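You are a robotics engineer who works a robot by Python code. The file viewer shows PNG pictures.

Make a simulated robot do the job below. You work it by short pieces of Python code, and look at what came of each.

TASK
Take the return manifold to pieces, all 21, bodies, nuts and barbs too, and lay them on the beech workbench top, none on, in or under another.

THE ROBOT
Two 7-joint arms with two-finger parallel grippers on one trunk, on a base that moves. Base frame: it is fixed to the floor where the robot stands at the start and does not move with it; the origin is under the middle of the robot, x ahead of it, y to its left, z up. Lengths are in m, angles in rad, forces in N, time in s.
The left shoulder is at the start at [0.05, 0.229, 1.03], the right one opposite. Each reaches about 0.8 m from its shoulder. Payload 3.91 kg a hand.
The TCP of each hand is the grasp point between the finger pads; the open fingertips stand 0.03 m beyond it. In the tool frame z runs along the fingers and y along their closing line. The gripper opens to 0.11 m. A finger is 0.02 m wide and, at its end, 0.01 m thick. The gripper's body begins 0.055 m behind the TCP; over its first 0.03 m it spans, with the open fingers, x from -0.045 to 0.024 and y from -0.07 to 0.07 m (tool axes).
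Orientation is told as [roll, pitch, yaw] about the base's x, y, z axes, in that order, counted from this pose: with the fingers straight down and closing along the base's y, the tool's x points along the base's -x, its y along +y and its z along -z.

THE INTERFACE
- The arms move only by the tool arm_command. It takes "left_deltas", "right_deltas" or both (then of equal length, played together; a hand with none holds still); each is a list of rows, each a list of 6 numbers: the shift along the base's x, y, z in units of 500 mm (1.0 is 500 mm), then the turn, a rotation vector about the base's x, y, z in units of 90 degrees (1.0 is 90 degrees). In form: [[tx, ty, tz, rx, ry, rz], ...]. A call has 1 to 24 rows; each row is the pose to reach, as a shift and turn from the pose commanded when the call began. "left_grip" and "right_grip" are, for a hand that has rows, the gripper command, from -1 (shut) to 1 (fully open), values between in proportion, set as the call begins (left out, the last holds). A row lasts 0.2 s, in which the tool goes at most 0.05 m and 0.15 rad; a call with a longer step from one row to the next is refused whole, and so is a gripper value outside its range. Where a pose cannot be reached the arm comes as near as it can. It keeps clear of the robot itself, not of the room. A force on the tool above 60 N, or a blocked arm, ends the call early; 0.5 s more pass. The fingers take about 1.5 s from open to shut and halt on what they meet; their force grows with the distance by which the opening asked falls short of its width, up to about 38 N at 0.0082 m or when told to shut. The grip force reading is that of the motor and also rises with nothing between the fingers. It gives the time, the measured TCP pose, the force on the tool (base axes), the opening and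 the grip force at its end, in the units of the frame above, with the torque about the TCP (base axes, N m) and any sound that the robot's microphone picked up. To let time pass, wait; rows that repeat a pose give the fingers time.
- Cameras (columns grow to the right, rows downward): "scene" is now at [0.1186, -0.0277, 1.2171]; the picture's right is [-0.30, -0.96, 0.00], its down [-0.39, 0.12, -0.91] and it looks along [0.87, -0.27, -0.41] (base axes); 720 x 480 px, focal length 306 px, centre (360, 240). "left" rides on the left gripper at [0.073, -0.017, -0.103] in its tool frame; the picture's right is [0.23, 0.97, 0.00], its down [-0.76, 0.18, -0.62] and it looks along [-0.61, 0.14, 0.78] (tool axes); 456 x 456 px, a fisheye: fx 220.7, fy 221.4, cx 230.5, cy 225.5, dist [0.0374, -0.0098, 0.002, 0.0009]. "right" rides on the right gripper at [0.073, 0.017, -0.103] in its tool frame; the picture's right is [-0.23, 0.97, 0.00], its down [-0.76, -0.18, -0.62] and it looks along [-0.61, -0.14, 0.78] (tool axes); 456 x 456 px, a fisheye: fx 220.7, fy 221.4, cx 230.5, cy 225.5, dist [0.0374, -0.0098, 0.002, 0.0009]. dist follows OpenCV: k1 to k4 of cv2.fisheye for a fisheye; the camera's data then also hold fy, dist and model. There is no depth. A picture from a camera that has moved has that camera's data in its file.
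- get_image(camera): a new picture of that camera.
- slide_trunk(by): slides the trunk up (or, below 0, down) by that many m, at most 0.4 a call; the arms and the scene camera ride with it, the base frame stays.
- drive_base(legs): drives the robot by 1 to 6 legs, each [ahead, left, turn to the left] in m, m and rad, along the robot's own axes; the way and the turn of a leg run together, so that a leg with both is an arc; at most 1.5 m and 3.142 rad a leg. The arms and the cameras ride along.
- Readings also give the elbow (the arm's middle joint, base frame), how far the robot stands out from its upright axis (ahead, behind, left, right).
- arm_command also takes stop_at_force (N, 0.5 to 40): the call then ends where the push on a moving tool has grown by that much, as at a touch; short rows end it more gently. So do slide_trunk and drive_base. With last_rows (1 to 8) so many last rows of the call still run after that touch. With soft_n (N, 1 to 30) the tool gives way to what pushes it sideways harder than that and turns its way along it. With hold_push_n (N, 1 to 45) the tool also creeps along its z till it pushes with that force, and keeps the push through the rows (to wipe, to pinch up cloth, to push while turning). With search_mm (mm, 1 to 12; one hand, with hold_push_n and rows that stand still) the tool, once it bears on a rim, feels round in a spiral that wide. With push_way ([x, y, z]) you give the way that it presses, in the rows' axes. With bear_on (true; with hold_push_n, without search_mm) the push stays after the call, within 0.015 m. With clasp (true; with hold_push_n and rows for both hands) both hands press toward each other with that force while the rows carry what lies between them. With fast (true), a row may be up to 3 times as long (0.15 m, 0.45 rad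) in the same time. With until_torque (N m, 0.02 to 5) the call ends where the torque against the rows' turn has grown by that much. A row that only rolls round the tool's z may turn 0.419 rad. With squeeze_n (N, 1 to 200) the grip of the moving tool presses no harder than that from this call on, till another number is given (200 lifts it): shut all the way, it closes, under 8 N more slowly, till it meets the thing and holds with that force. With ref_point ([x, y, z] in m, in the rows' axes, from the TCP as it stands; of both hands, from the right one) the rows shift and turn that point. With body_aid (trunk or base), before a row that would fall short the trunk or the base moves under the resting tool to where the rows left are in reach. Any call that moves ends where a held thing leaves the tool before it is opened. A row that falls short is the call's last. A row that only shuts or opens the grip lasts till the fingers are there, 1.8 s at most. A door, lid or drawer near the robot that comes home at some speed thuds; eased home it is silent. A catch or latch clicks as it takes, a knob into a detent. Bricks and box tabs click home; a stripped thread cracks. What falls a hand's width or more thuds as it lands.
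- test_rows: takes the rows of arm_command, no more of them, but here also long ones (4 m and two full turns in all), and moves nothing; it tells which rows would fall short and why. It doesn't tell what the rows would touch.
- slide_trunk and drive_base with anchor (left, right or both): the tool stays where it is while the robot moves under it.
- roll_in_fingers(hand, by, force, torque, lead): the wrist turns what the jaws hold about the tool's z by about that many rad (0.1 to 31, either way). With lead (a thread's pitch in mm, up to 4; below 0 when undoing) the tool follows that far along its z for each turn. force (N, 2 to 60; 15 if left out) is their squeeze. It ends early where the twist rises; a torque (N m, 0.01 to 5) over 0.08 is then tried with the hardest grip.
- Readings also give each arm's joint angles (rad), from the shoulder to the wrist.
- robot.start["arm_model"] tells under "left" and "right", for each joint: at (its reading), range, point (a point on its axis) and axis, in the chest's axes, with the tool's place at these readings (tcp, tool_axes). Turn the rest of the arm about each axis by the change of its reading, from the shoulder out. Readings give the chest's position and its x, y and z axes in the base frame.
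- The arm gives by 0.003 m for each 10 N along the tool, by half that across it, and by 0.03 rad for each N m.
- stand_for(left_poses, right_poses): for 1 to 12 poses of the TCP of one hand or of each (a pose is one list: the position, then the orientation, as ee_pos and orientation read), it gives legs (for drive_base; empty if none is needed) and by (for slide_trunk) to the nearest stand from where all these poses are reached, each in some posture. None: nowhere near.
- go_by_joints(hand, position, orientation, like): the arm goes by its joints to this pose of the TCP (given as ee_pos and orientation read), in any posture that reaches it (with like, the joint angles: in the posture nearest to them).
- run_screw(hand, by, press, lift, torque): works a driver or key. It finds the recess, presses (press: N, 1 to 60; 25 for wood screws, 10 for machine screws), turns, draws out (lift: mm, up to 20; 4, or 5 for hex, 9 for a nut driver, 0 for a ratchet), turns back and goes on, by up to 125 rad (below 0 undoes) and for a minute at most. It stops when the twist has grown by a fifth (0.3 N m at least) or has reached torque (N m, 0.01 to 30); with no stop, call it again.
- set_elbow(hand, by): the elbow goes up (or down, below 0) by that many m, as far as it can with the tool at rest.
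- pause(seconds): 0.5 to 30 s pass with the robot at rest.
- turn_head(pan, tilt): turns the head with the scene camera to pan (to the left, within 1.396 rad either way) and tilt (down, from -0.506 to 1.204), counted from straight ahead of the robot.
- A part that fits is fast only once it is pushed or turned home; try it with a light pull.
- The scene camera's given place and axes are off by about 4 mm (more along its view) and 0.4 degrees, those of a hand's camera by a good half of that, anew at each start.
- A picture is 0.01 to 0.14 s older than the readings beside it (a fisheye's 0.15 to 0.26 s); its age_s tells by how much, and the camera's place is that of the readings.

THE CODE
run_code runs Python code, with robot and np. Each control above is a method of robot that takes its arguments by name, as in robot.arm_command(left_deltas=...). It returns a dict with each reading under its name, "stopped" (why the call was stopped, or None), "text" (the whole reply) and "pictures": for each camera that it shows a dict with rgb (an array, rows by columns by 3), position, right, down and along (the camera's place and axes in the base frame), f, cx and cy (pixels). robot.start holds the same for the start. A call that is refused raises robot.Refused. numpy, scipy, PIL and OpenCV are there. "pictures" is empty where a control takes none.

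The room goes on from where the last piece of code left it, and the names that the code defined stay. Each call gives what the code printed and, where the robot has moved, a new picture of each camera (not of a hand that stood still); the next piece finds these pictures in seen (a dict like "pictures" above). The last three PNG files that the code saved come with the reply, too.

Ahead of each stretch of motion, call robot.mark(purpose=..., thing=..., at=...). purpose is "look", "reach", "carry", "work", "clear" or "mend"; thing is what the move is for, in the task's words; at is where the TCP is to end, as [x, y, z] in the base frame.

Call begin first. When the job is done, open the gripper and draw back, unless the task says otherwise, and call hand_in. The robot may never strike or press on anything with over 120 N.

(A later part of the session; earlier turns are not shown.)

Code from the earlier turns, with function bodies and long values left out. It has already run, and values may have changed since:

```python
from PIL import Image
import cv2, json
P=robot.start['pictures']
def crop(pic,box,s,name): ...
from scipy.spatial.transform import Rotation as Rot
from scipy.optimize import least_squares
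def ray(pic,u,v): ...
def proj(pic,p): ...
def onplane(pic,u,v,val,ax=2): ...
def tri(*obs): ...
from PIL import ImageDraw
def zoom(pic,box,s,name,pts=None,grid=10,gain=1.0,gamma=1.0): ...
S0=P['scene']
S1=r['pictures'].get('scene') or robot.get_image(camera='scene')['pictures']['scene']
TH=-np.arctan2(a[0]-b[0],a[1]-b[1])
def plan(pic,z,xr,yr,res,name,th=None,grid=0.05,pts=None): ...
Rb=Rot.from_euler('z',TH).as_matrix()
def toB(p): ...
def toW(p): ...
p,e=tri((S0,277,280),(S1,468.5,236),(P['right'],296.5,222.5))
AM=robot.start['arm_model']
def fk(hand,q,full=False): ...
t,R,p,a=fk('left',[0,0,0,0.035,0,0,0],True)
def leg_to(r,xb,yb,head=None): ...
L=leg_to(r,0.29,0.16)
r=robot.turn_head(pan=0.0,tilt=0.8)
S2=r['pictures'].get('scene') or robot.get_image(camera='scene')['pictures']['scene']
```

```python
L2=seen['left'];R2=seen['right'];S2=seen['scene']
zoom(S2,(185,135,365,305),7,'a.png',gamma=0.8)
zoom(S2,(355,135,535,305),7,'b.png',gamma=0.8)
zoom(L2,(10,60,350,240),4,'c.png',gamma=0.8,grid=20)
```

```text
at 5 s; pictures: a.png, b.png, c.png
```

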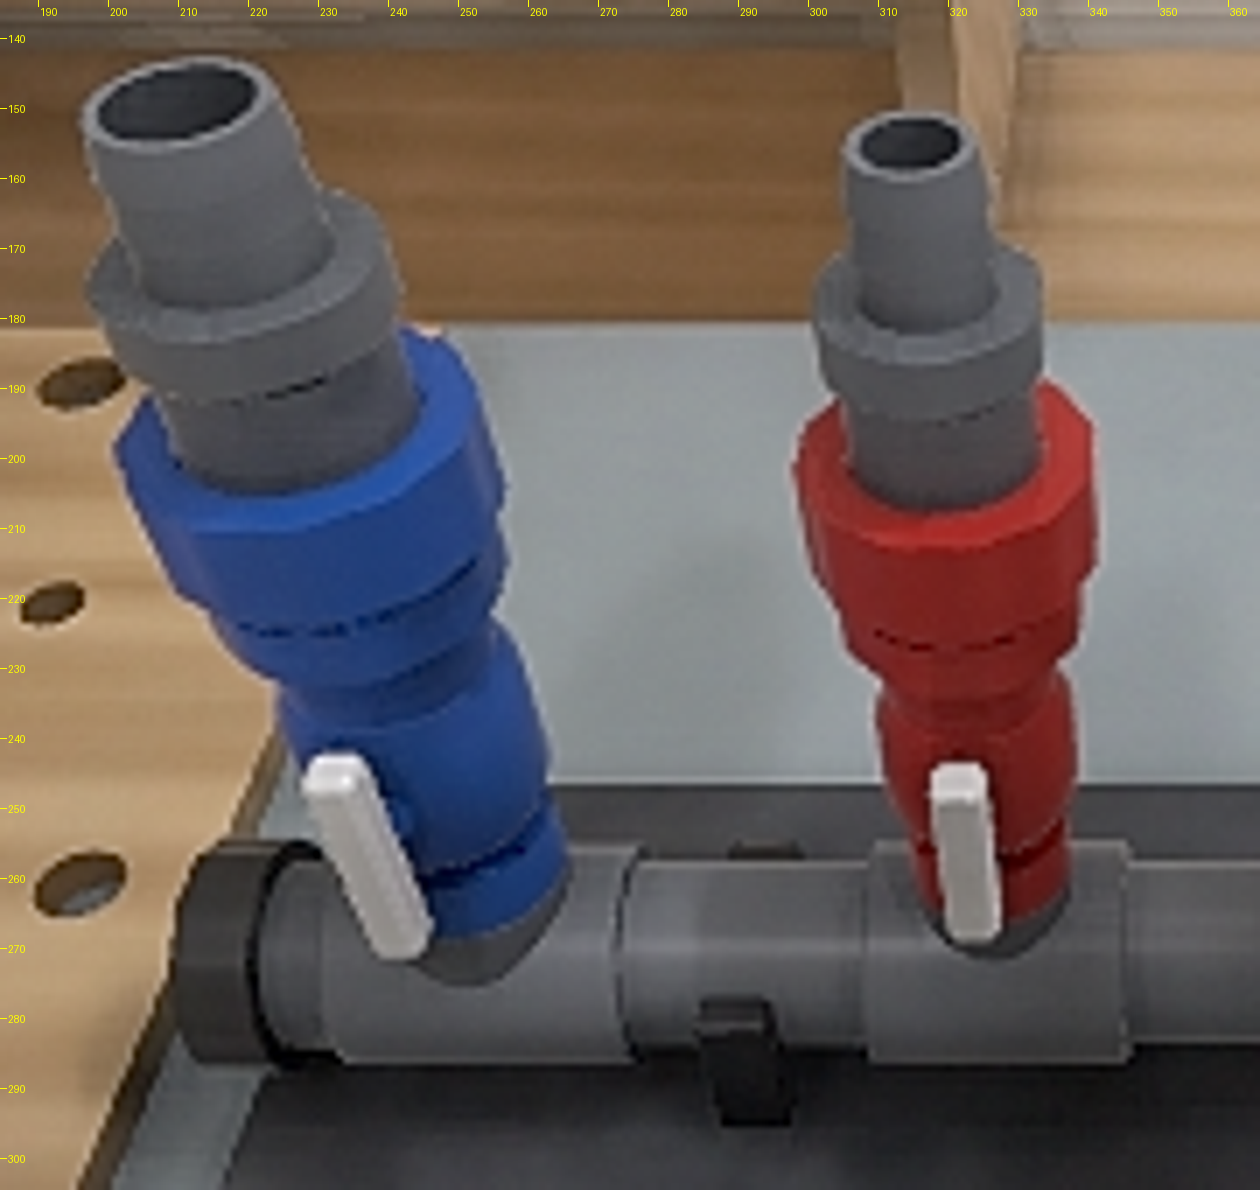

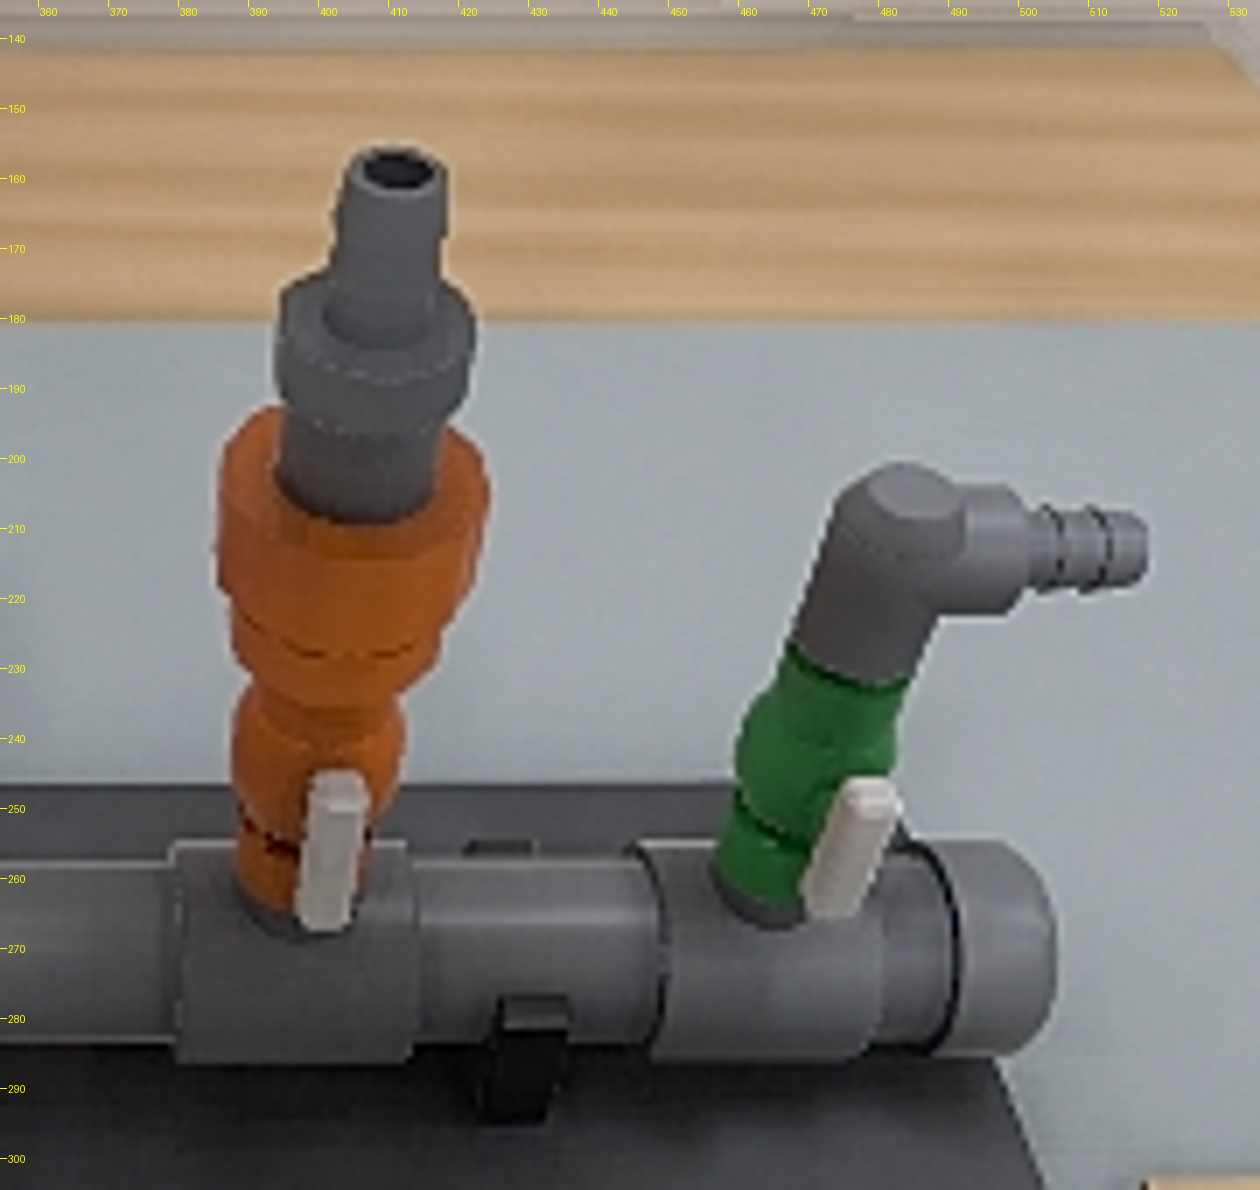

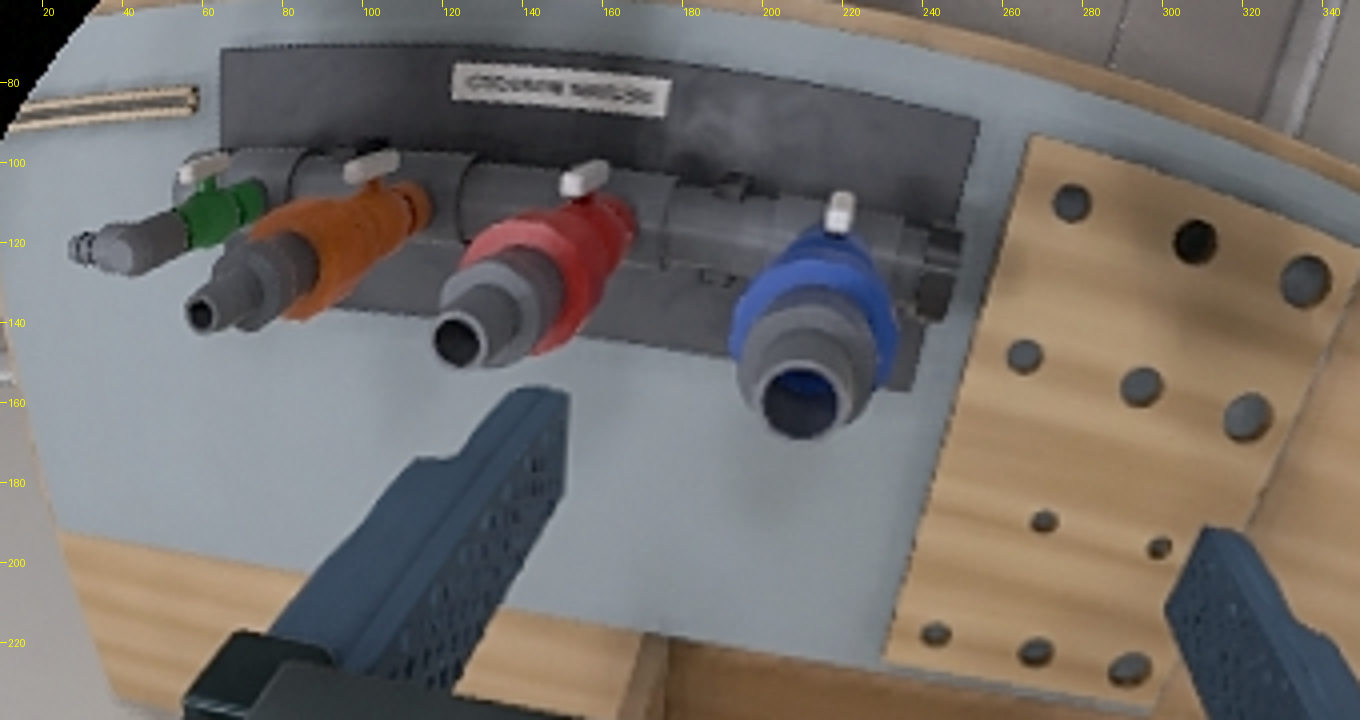

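```python
zoom(S2,(30,240,220,350),7,'a.png',gamma=0.8)
zoom(S2,(500,270,690,350),7,'b.png',gamma=0.8)
zoom(R2,(90,40,440,200),4,'c.png',gamma=0.8,grid=20)
```

```text
at 5 s; pictures: a.png, b.png, c.png
```

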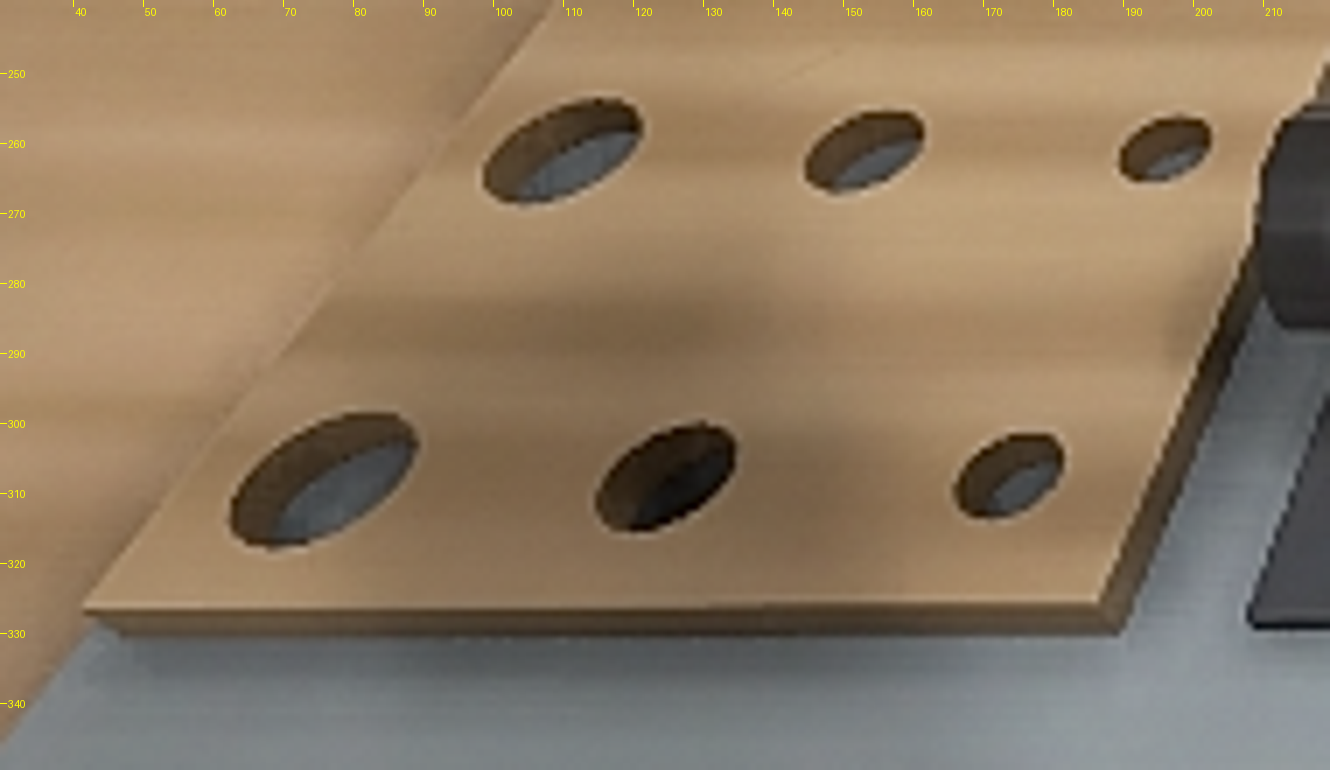

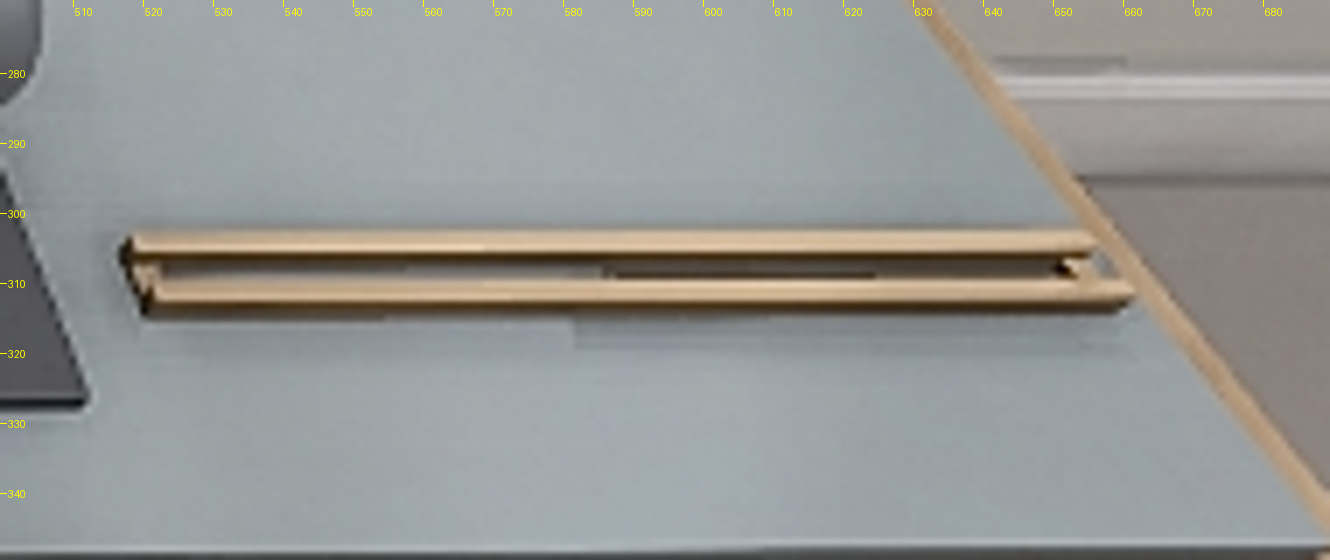

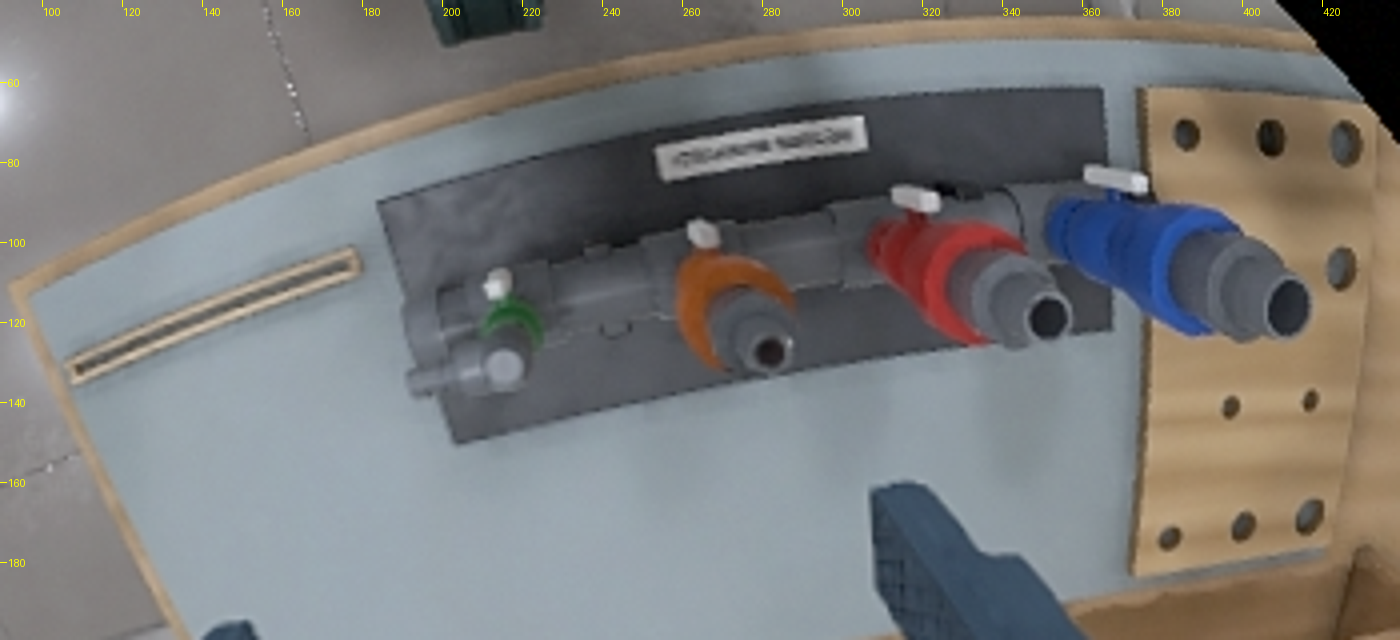

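```python
obs=dict(blue=((209.8,149.4),(209.5,160),(411.5,116.5)),red=((314.4,155.2),(124,145),(351.5,118.7)),orange=((411.1,158.9),(59.7,138.2),(282,127.7)),
 elbow=((485,205.5),(38,121.8),(215.5,130.8)),
 plFL=((207.5,328),(253.8,89.3),(364.8,61)),plFR=((512,326.5),(64.5,71.8),(183.5,89.5)),
 h11=((75.7,308),(335.5,129.8),(425.7,75)),h13=((173.6,307.5),(277.3,109.8),(386,72.8)))
for n,o in obs.items():
    p,e=tri((S2,*o[0]),(L2,*o[1]),(R2,*o[2])); p2,e2=tri((L2,*o[1]),(R2,*o[2])); print(n,toB(p),e,toB(p2),e2)
```

```text
blue [0.696  0.3138 1.0155] [[2.1, 2.7], [-1.2, 1.4], [2.0, -0.2]] [0.6975 0.3149 1.0091] [[-0.1, 0.6], [-0.1, -0.4]]
red [0.6978 0.2052 1.0075] [[0.5, 2.6], [-1.7, 1.0], [1.7, 0.3]] [0.6985 0.2051 1.0022] [[-0.0, 0.1], [-0.0, -0.1]]
orange [0.6991 0.1005 1.0027] [[-0.7, 2.1], [-1.5, 0.8], [0.8, 0.2]] [0.6996 0.1001 0.9987] [[0.0, 0.2], [-0.0, -0.1]]
elbow [0.6965 0.0018 0.9415] [[-0.6, 0.2], [-0.2, 1.1], [-0.6, -1.0]] [0.6965 0.0021 0.9412] [[0.0, 1.1], [-0.4, -1.1]]
plFL [0.616  0.3697 0.7836] [[2.7, 0.2], [0.4, 0.3], [1.0, -0.3]] [0.6163 0.3691 0.7794] [[-0.1, 0.2], [-0.0, -0.2]]
plFR [ 0.6206 -0.0627  0.7791] [[-0.8, -0.1], [-0.1, 0.1], [-0.4, -0.1]] [ 0.6207 -0.0618  0.7796] [[0.0, 0.2], [-0.1, -0.2]]
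h11 [0.6416 0.5639 0.7952] [[4.3, 0.3], [0.5, 0.1], [1.1, -0.2]] [0.6427 0.5662 0.7882] [[-0.0, 0.1], [-0.0, -0.0]]
h13 [0.6435 0.4255 0.7925] [[2.8, 0.5], [0.2, 0.4], [1.2, -0.3]] [0.6441 0.4264 0.786 ] [[-0.1, 0.3], [-0.1, -0.3]]
at 5 s; pictures: none, as the robot has not moved
```

```python
pts={n:tri((L2,*o[1]),(R2,*o[2]))[0] for n,o in obs.items()}
def corr(pic,c):
    q=dict(pic); A=np.stack([pic['right'],pic['down'],pic['along']],1)
    q['position']=pic['position']+A@c[:3]; A2=A@Rot.from_rotvec(c[3:6]).as_matrix()
    q['right'],q['down'],q['along']=A2.T
    return q
# joint fit of the three cameras with priors
names=list(obs)
extra=dict(blue=[(S0,154.5,222),(S1,377.5,156)],red=[(S0,215.5,223),(S1,428,167)],orange=[(S0,272.5,223.5),(S1,483,178)],
  plFL=[(S0,133.5,354),(S1,338.5,260)],plFR=[(S0,360,336),(S1,543,323.5)])
def res(x):
    cs,cl,cr=x[:6],x[6:12],x[12:18]; X=x[18:].reshape(-1,3); out=[]
    s,l,rr=corr(S2,cs),corr(L2,cl),corr(R2,cr)
    for n,p in zip(names,X):
        o=obs[n]; out+=list((proj(s,p)-o[0])/.5)+list((proj(l,p)-o[1])/.5)+list((proj(rr,p)-o[2])/.5)
        for pic,u,v in extra.get(n,[]): out+=list((proj(corr(pic,cs),p)-[u,v])/.8)
    out+=list(cs/[.003,.003,.006,.005,.005,.005])+list(cl/[.0015,.0015,.003,.003,.003,.003])+list(cr/[.0015,.0015,.003,.003,.003,.003])
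    return np.array(out)
x0=np.r_[np.zeros(18),np.concatenate([pts[n] for n in names])]
f=least_squares(res,x0); print(f.cost,f.x[:18].reshape(3,6))
for n,p in zip(names,f.x[18:].reshape(-1,3)): print(n,toB(p))
CS,CL,CR=f.x[:6],f.x[6:12],f.x[12:18]
def front(pic,x,yr,zr,res,name,grid=0.01,gamma=0.8):
    ys=np.arange(yr[1],yr[0],-res); zs=np.arange(zr[1],zr[0],-res)
    Z,Y=np.meshgrid(zs,ys,indexing='ij'); W=np.stack([np.full_like(Y,x),Y,Z],-1)@Rb.T
    uv=proj(pic,W).astype(np.float32); im=cv2.remap(pic['rgb'],uv[...,0],uv[...,1],cv2.INTER_CUBIC)
    im=(255*(im/255.)**gamma).astype(np.uint8)
    im=Image.fromarray(im); d=ImageDraw.Draw(im)
    for z in np.arange(np.ceil(zr[0]/grid)*grid,zr[1],grid):
        V=(zr[1]-z)/res; d.line([0,V,8,V],fill=(255,255,0)); d.text((10,V-5),'%.3f'%z,fill=(255,255,0))
        for y in np.arange(np.ceil(yr[0]/grid)*grid,yr[1],grid):
            U=(yr[1]-y)/res; d.point([U,V],fill=(255,255,0))
    for y in np.arange(np.ceil(yr[0]/grid)*grid,yr[1],grid):
        U=(yr[1]-y)/res; d.line([U,0,U,8],fill=(255,255,0)); d.text((U-12,10),'%.2f'%y,fill=(255,255,0))
    im.save(name); return im
front(corr(S2,CS),0.698,(0.05,0.40),(0.76,1.04),0.00025,'a.png')
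front(corr(S1,CS),0.698,(-0.08,0.40),(0.76,1.04),0.00033,'b.png',grid=0.02)
```

```text
15.530441065956008 [[-0.0002  0.0044  0.0059 -0.0003 -0.0017 -0.0023]
 [ 0.      0.0011 -0.0003 -0.0012  0.0053  0.0034]
 [ 0.      0.0002 -0.002   0.0004  0.0005  0.0019]]
blue [0.6974 0.3164 1.0106]
red [0.6986 0.2067 1.0031]
orange [0.7    0.1013 0.998 ]
elbow [0.6978 0.0018 0.9351]
plFL [0.6163 0.3737 0.7758]
plFR [ 0.6208 -0.0622  0.7734]
h11 [0.6427 0.5725 0.7862]
h13 [0.6441 0.4301 0.7856]
at 5 s; pictures: a.png, b.png
```

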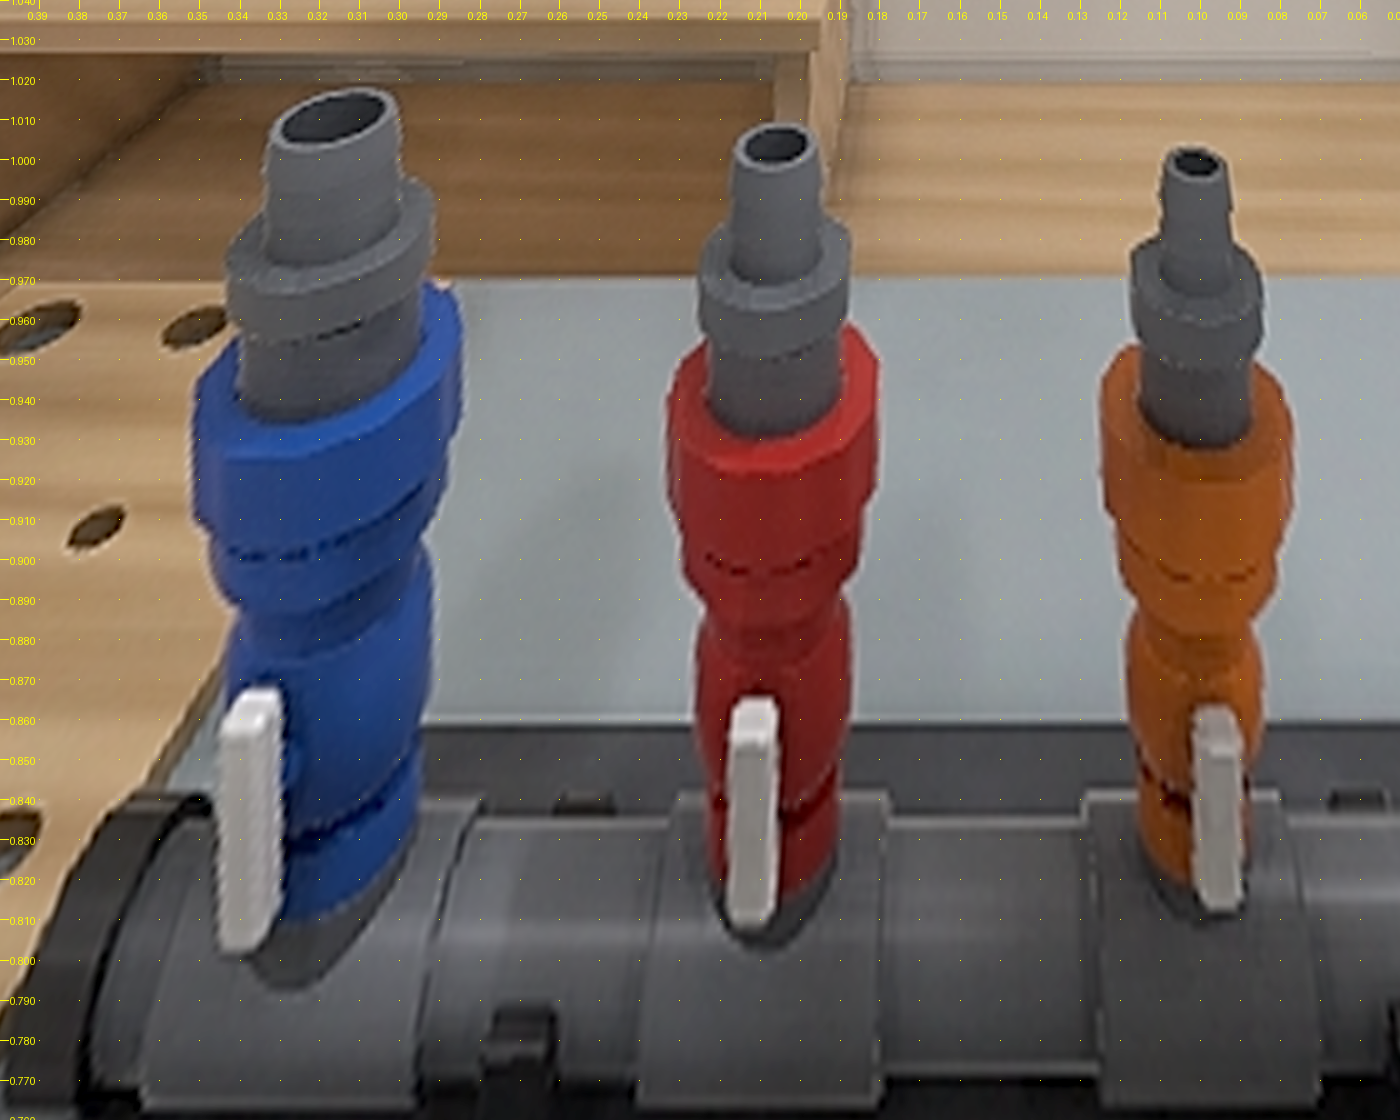

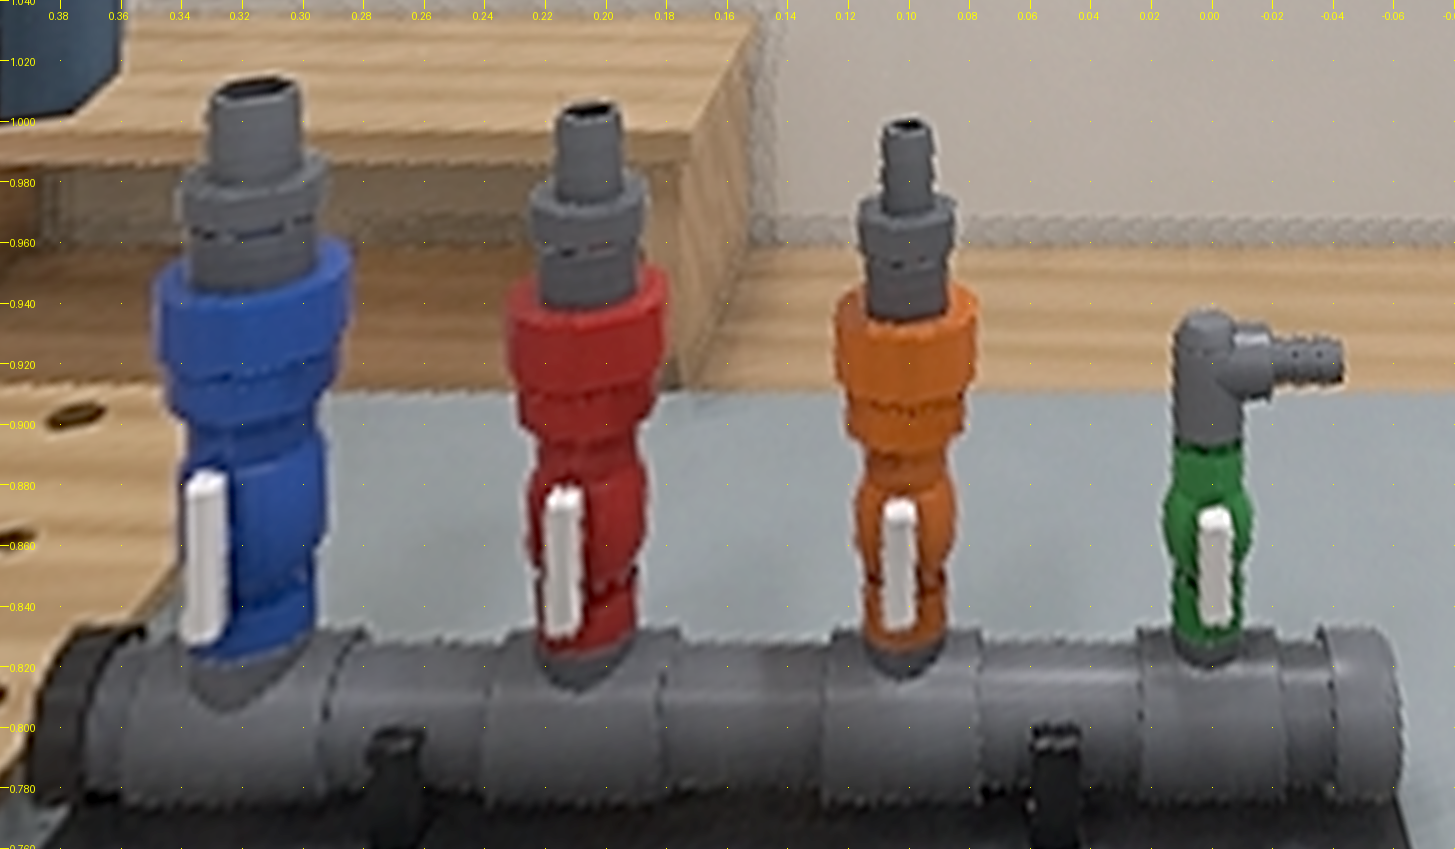

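```python
plan(corr(S2,CS),0.769,(0.5,1.25),(-0.4,0.95),0.001,'a.png')
plan(corr(L2,CL),0.769,(0.5,1.25),(-0.4,0.95),0.001,'b.png')
plan(corr(S1,CS),0.769,(0.5,1.25),(-0.4,0.95),0.001,'c.png')
for p in [(1.01,-0.07,0.81),(1.06,-0.07,0.81),(1.10,-0.07,0.81)]:
    try:
        o=robot.stand_for(right_poses=[list(toW(p))+[0,0,TH],list(toW([0.7,0.1,0.99]))+[0,0,TH]]); print(p,o['text'])
    except Exception as e: print(e)
```

```text
(1.01, -0.07, 0.81) legs: [[0.075, 0.0, 0.0], [0.0, 0.0, 0.524]]
by: 0.0
(1.06, -0.07, 0.81) legs: [[0.075, -0.075, 0.0], [0.0, 0.0, 1.047]]
by: -0.1
(1.1, -0.07, 0.81) legs: [[0.075, -0.15, 0.0], [0.0, 0.0, 1.047]]
by: 0.0
at 5 s; pictures: scene, a.png, b.png, c.png
```

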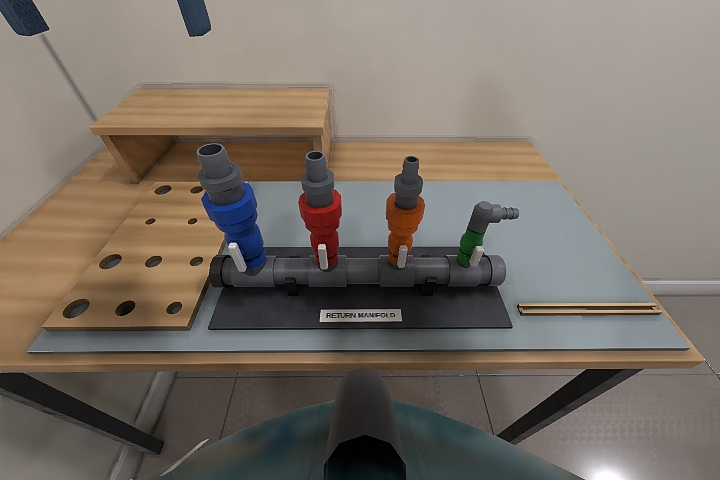

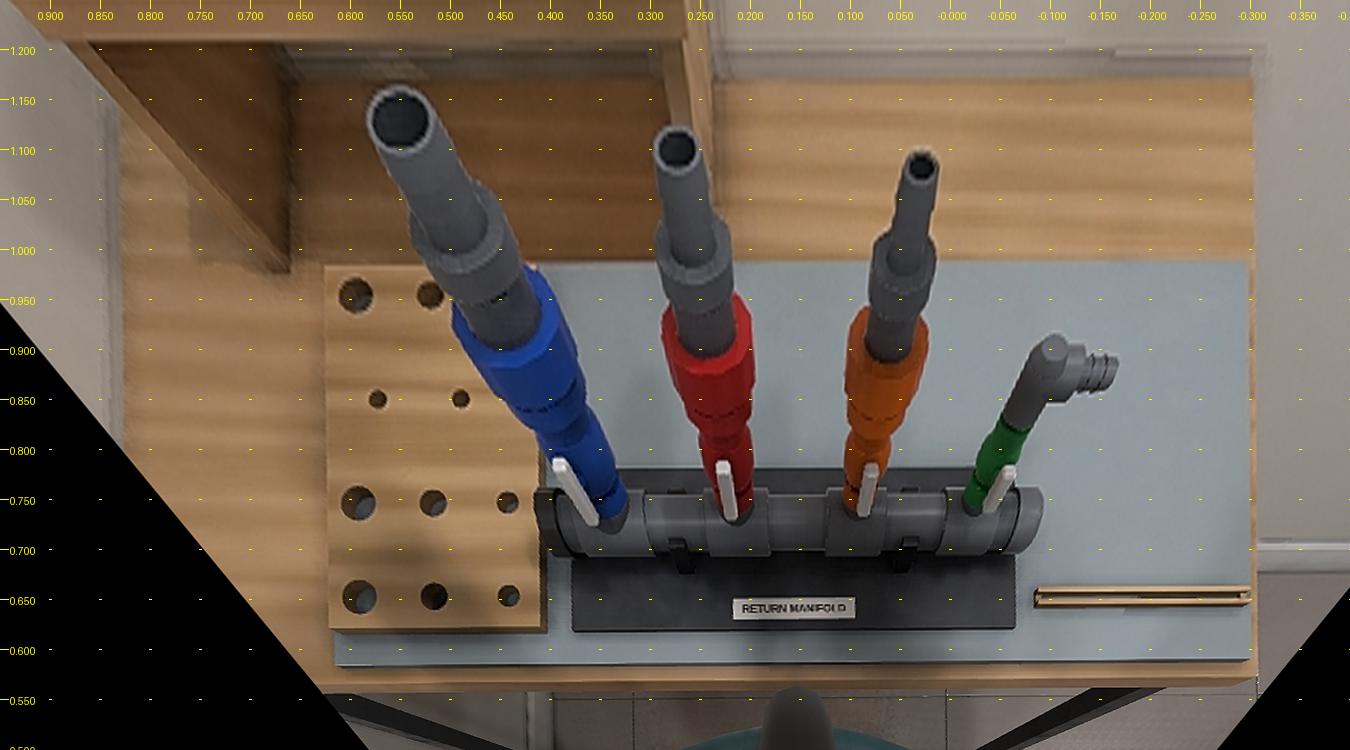

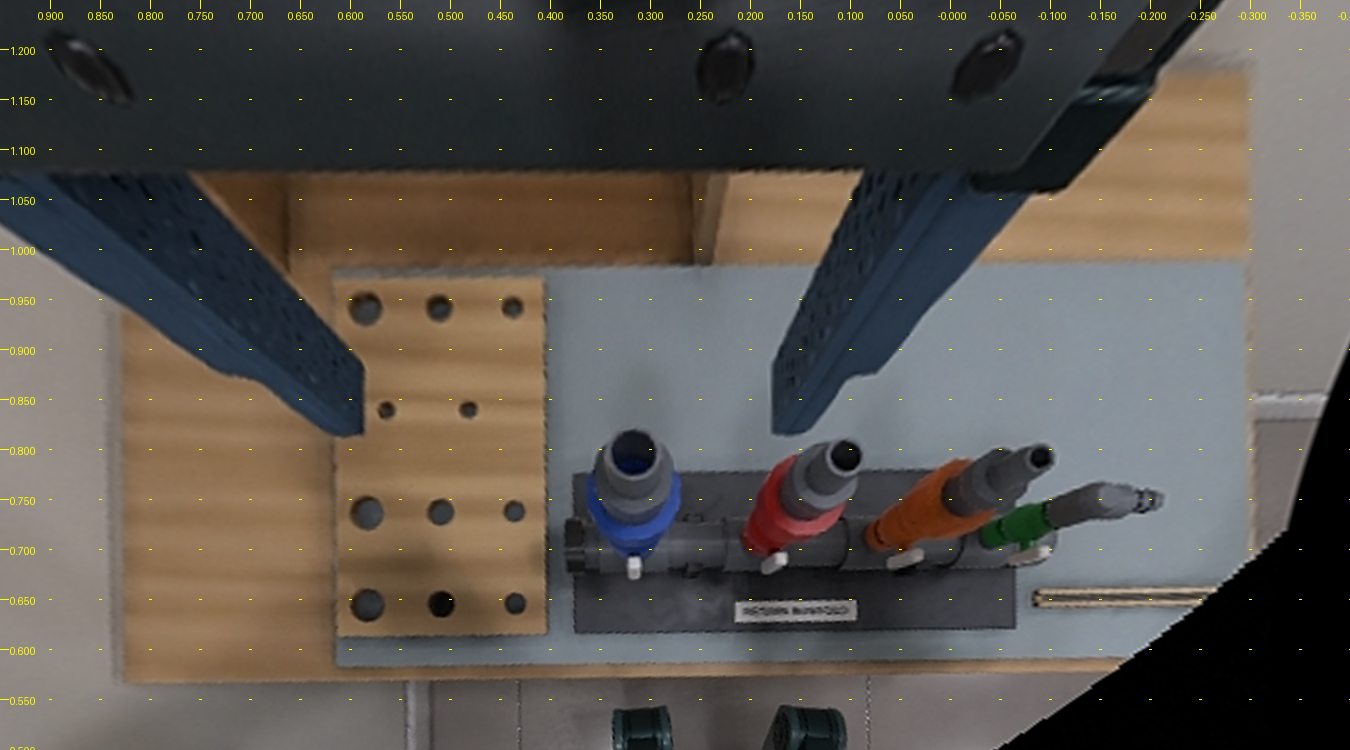

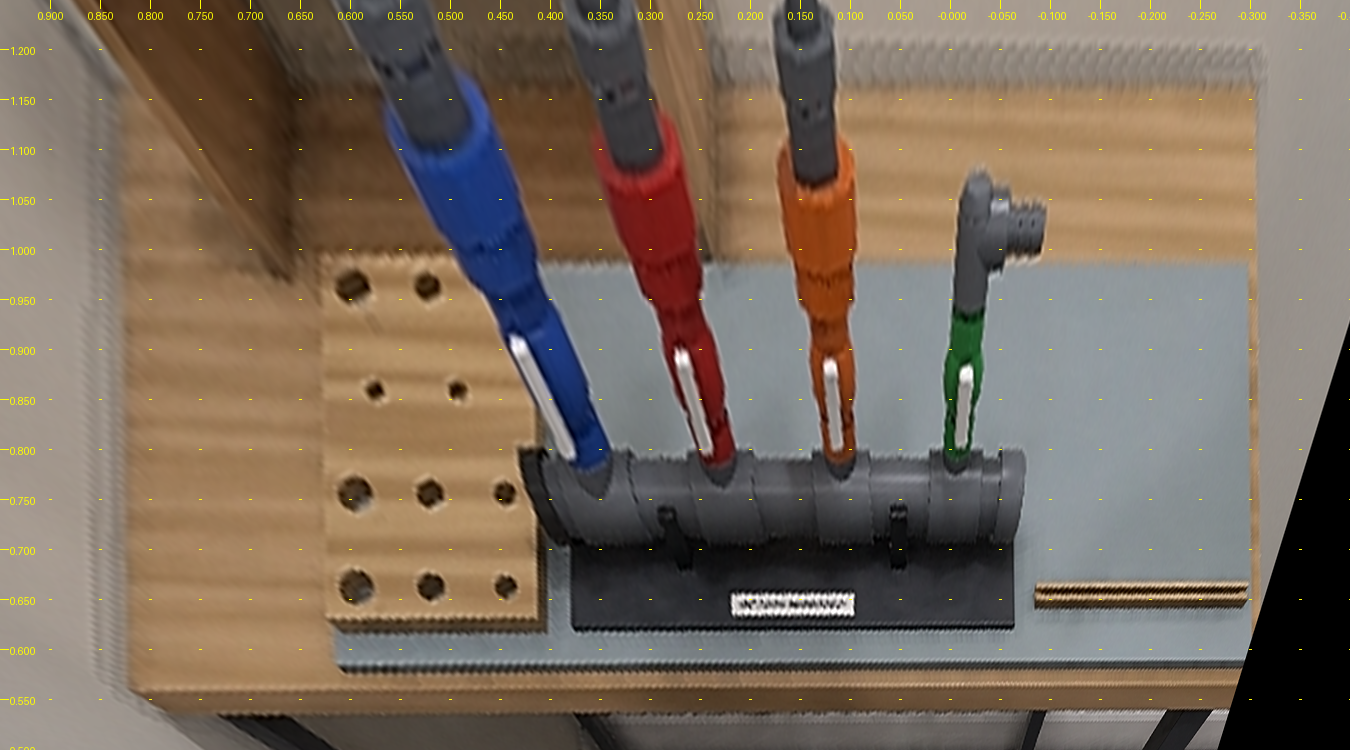

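```python
R0=np.diag([-1.,1,-1])
def Rtool(o): return Rot.from_euler('xyz',o).as_matrix()@R0
def tool_pts(r,h,P): return np.asarray(P)@Rtool(r[h+'_orientation']).T+np.array(r[h+'_ee_pos'])
fp=[[sx*0.01,sy*0.0551,z] for sx in(-1,1) for sy in(-1,1) for z in (0.03,0.0,-0.03)]+[[sx*0.01,sy*0.0651,0.03] for sx in(-1,1) for sy in(-1,1)]
ims=[]
for h,pic,boxes in [('left',L2,[(100,140,170,240),(285,175,355,275)]),('right',R2,[(105,180,175,280),(295,145,365,245)])]:
    for b in boxes: ims.append(zoom(pic,b,5,'t.png',pts=[tool_pts(r,h,fp)],gamma=0.6))
W=Image.new('RGB',(1400,500))
for i,im in enumerate(ims): W.paste(im,(350*i,0))
W.save('a.png')
import os; os.remove('t.png')
print(r['left_ee_pos'],r['left_orientation'],type(r['left_ee_pos']))
```

```text
[0.717, 0.2049, 1.1522] [0.001, -0.001, -0.185] <class 'list'>
at 5 s; pictures: a.png
```

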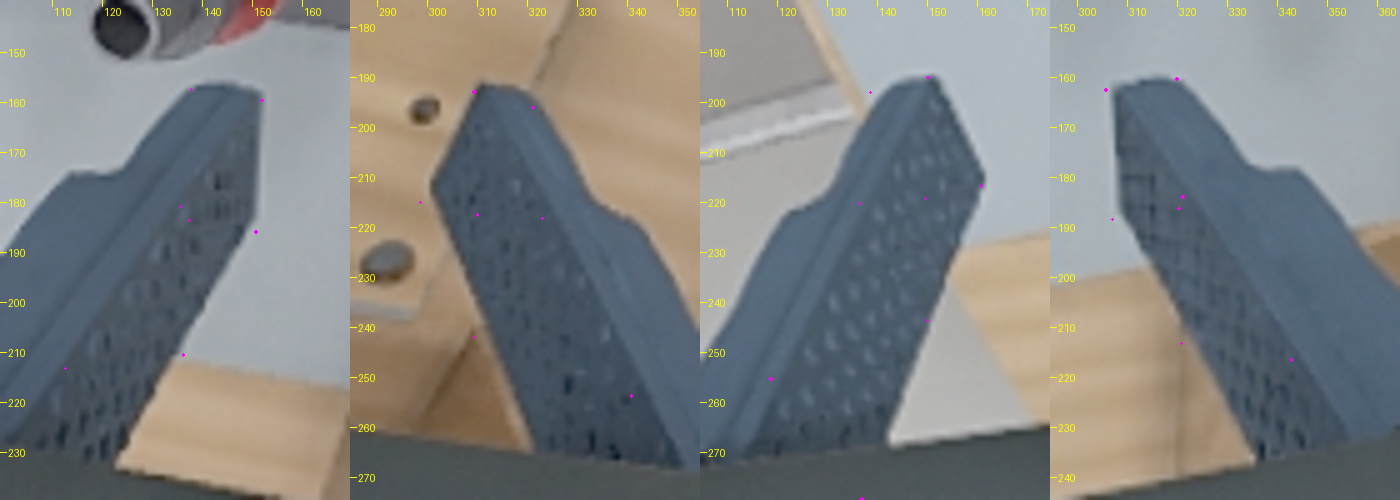

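```python
r2=dict(r)
FL=[([0.01,-0.0551,0.03],(151.5,158)),([-0.01,-0.0551,0.03],(150.3,183.3)),([0.01,0.0551,0.03],(310.6,191)),([-0.01,0.0551,0.03],(300.4,211.8))]
FR=[([0.01,-0.0551,0.03],(151.3,194.5)),([-0.01,-0.0551,0.03],(161.4,215.2)),([0.01,0.0551,0.03],(307,161.5)),([-0.01,0.0551,0.03],(308.2,186.7))]
robot.mark(purpose="reach",thing="return manifold",at=list(toW([0.745,0.39,1.15])))
r=robot.drive_base(legs=[leg_to(r,0.358,0.21,TH+0.005)]); print(r['text'])
print(toB([*r['robot x, y, heading'][:2],0]))
```

```text
clock: 6.4
left_ee_pos: [0.7922, 0.2458, 1.1524]
left_orientation: [0.0, -0.001, -0.181]
left_contact_force: [-0.2, 0.1, -0.5]
left_ft_torque: [-0.03, 0.01, -0.04]
left_gripper_width: 0.1102
left_grip_force: 0.1
left_joint angles: [2.314, 0.668, -1.545, 1.595, -0.93, 2.011, -2.058]
left_elbow: [0.6963, 0.4947, 1.2041]
right_ee_pos: [0.7583, -0.0571, 1.2024]
right_orientation: [0.003, 0.0, -0.182]
right_contact_force: [0.6, 1.4, -0.2]
right_ft_torque: [-0.01, -0.02, -0.01]
right_gripper_width: 0.1102
right_grip_force: 0.2
right_joint angles: [2.447, 0.431, -1.688, 1.293, -0.838, 2.011, -2.155]
right_elbow: [0.5626, -0.2374, 1.2517]
trunk travel left (down, up): [-0.25, 0.253]
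robot x, y, heading: [0.3899, 0.1391, -0.177]
stands out: [0.444, 0.295, 0.468, 0.407]
chest position: [0.3898, 0.1392, 1.0303]
chest axes: [[0.984, -0.1784, -0.0003], [0.1784, 0.984, -0.0003], [0.0004, 0.0003, 1.0]]
head pan, tilt: [-0.002, 0.798]
[0.3576 0.2085 0.    ]
at 6 s; pictures: scene, right, left
```

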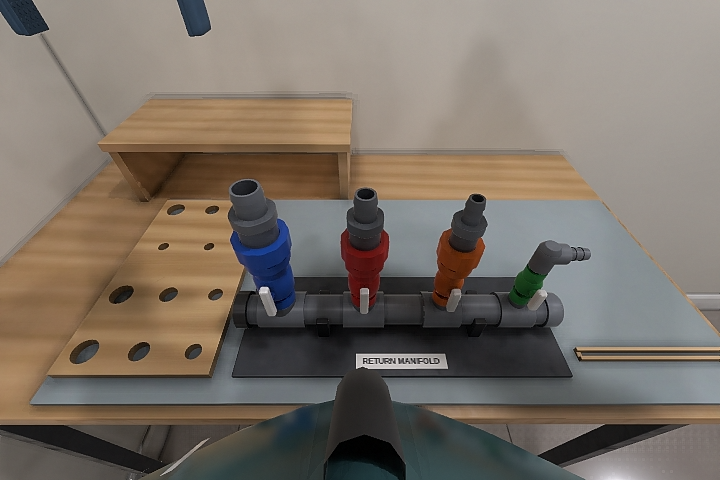

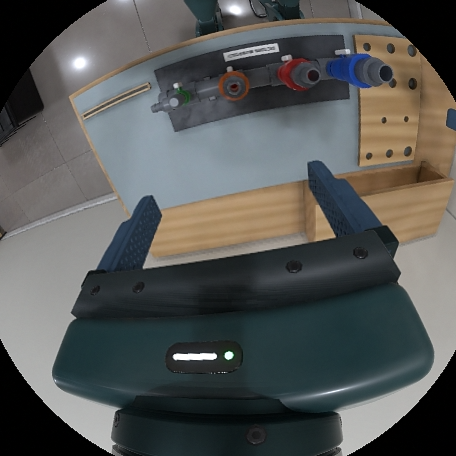

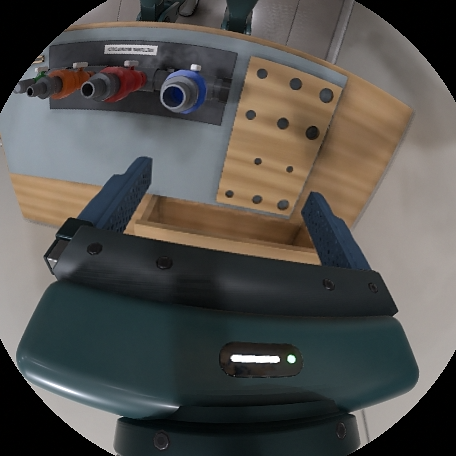

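```python
S3,L3,R3=seen['scene'],seen['left'],seen['right']; r3=dict(r)
zoom(corr(S3,CS),(215,170,605,340),3.6,'a.png',gamma=0.8,pts=[f.x[18:].reshape(-1,3)])
zoom(corr(L3,CL),(10,35,260,135),5.6,'b.png',gamma=0.8,pts=[f.x[18:].reshape(-1,3)])
zoom(corr(R3,CR),(145,25,425,140),5,'c.png',gamma=0.8,pts=[f.x[18:].reshape(-1,3)])
```

```text
at 6 s; pictures: a.png, b.png, c.png
```

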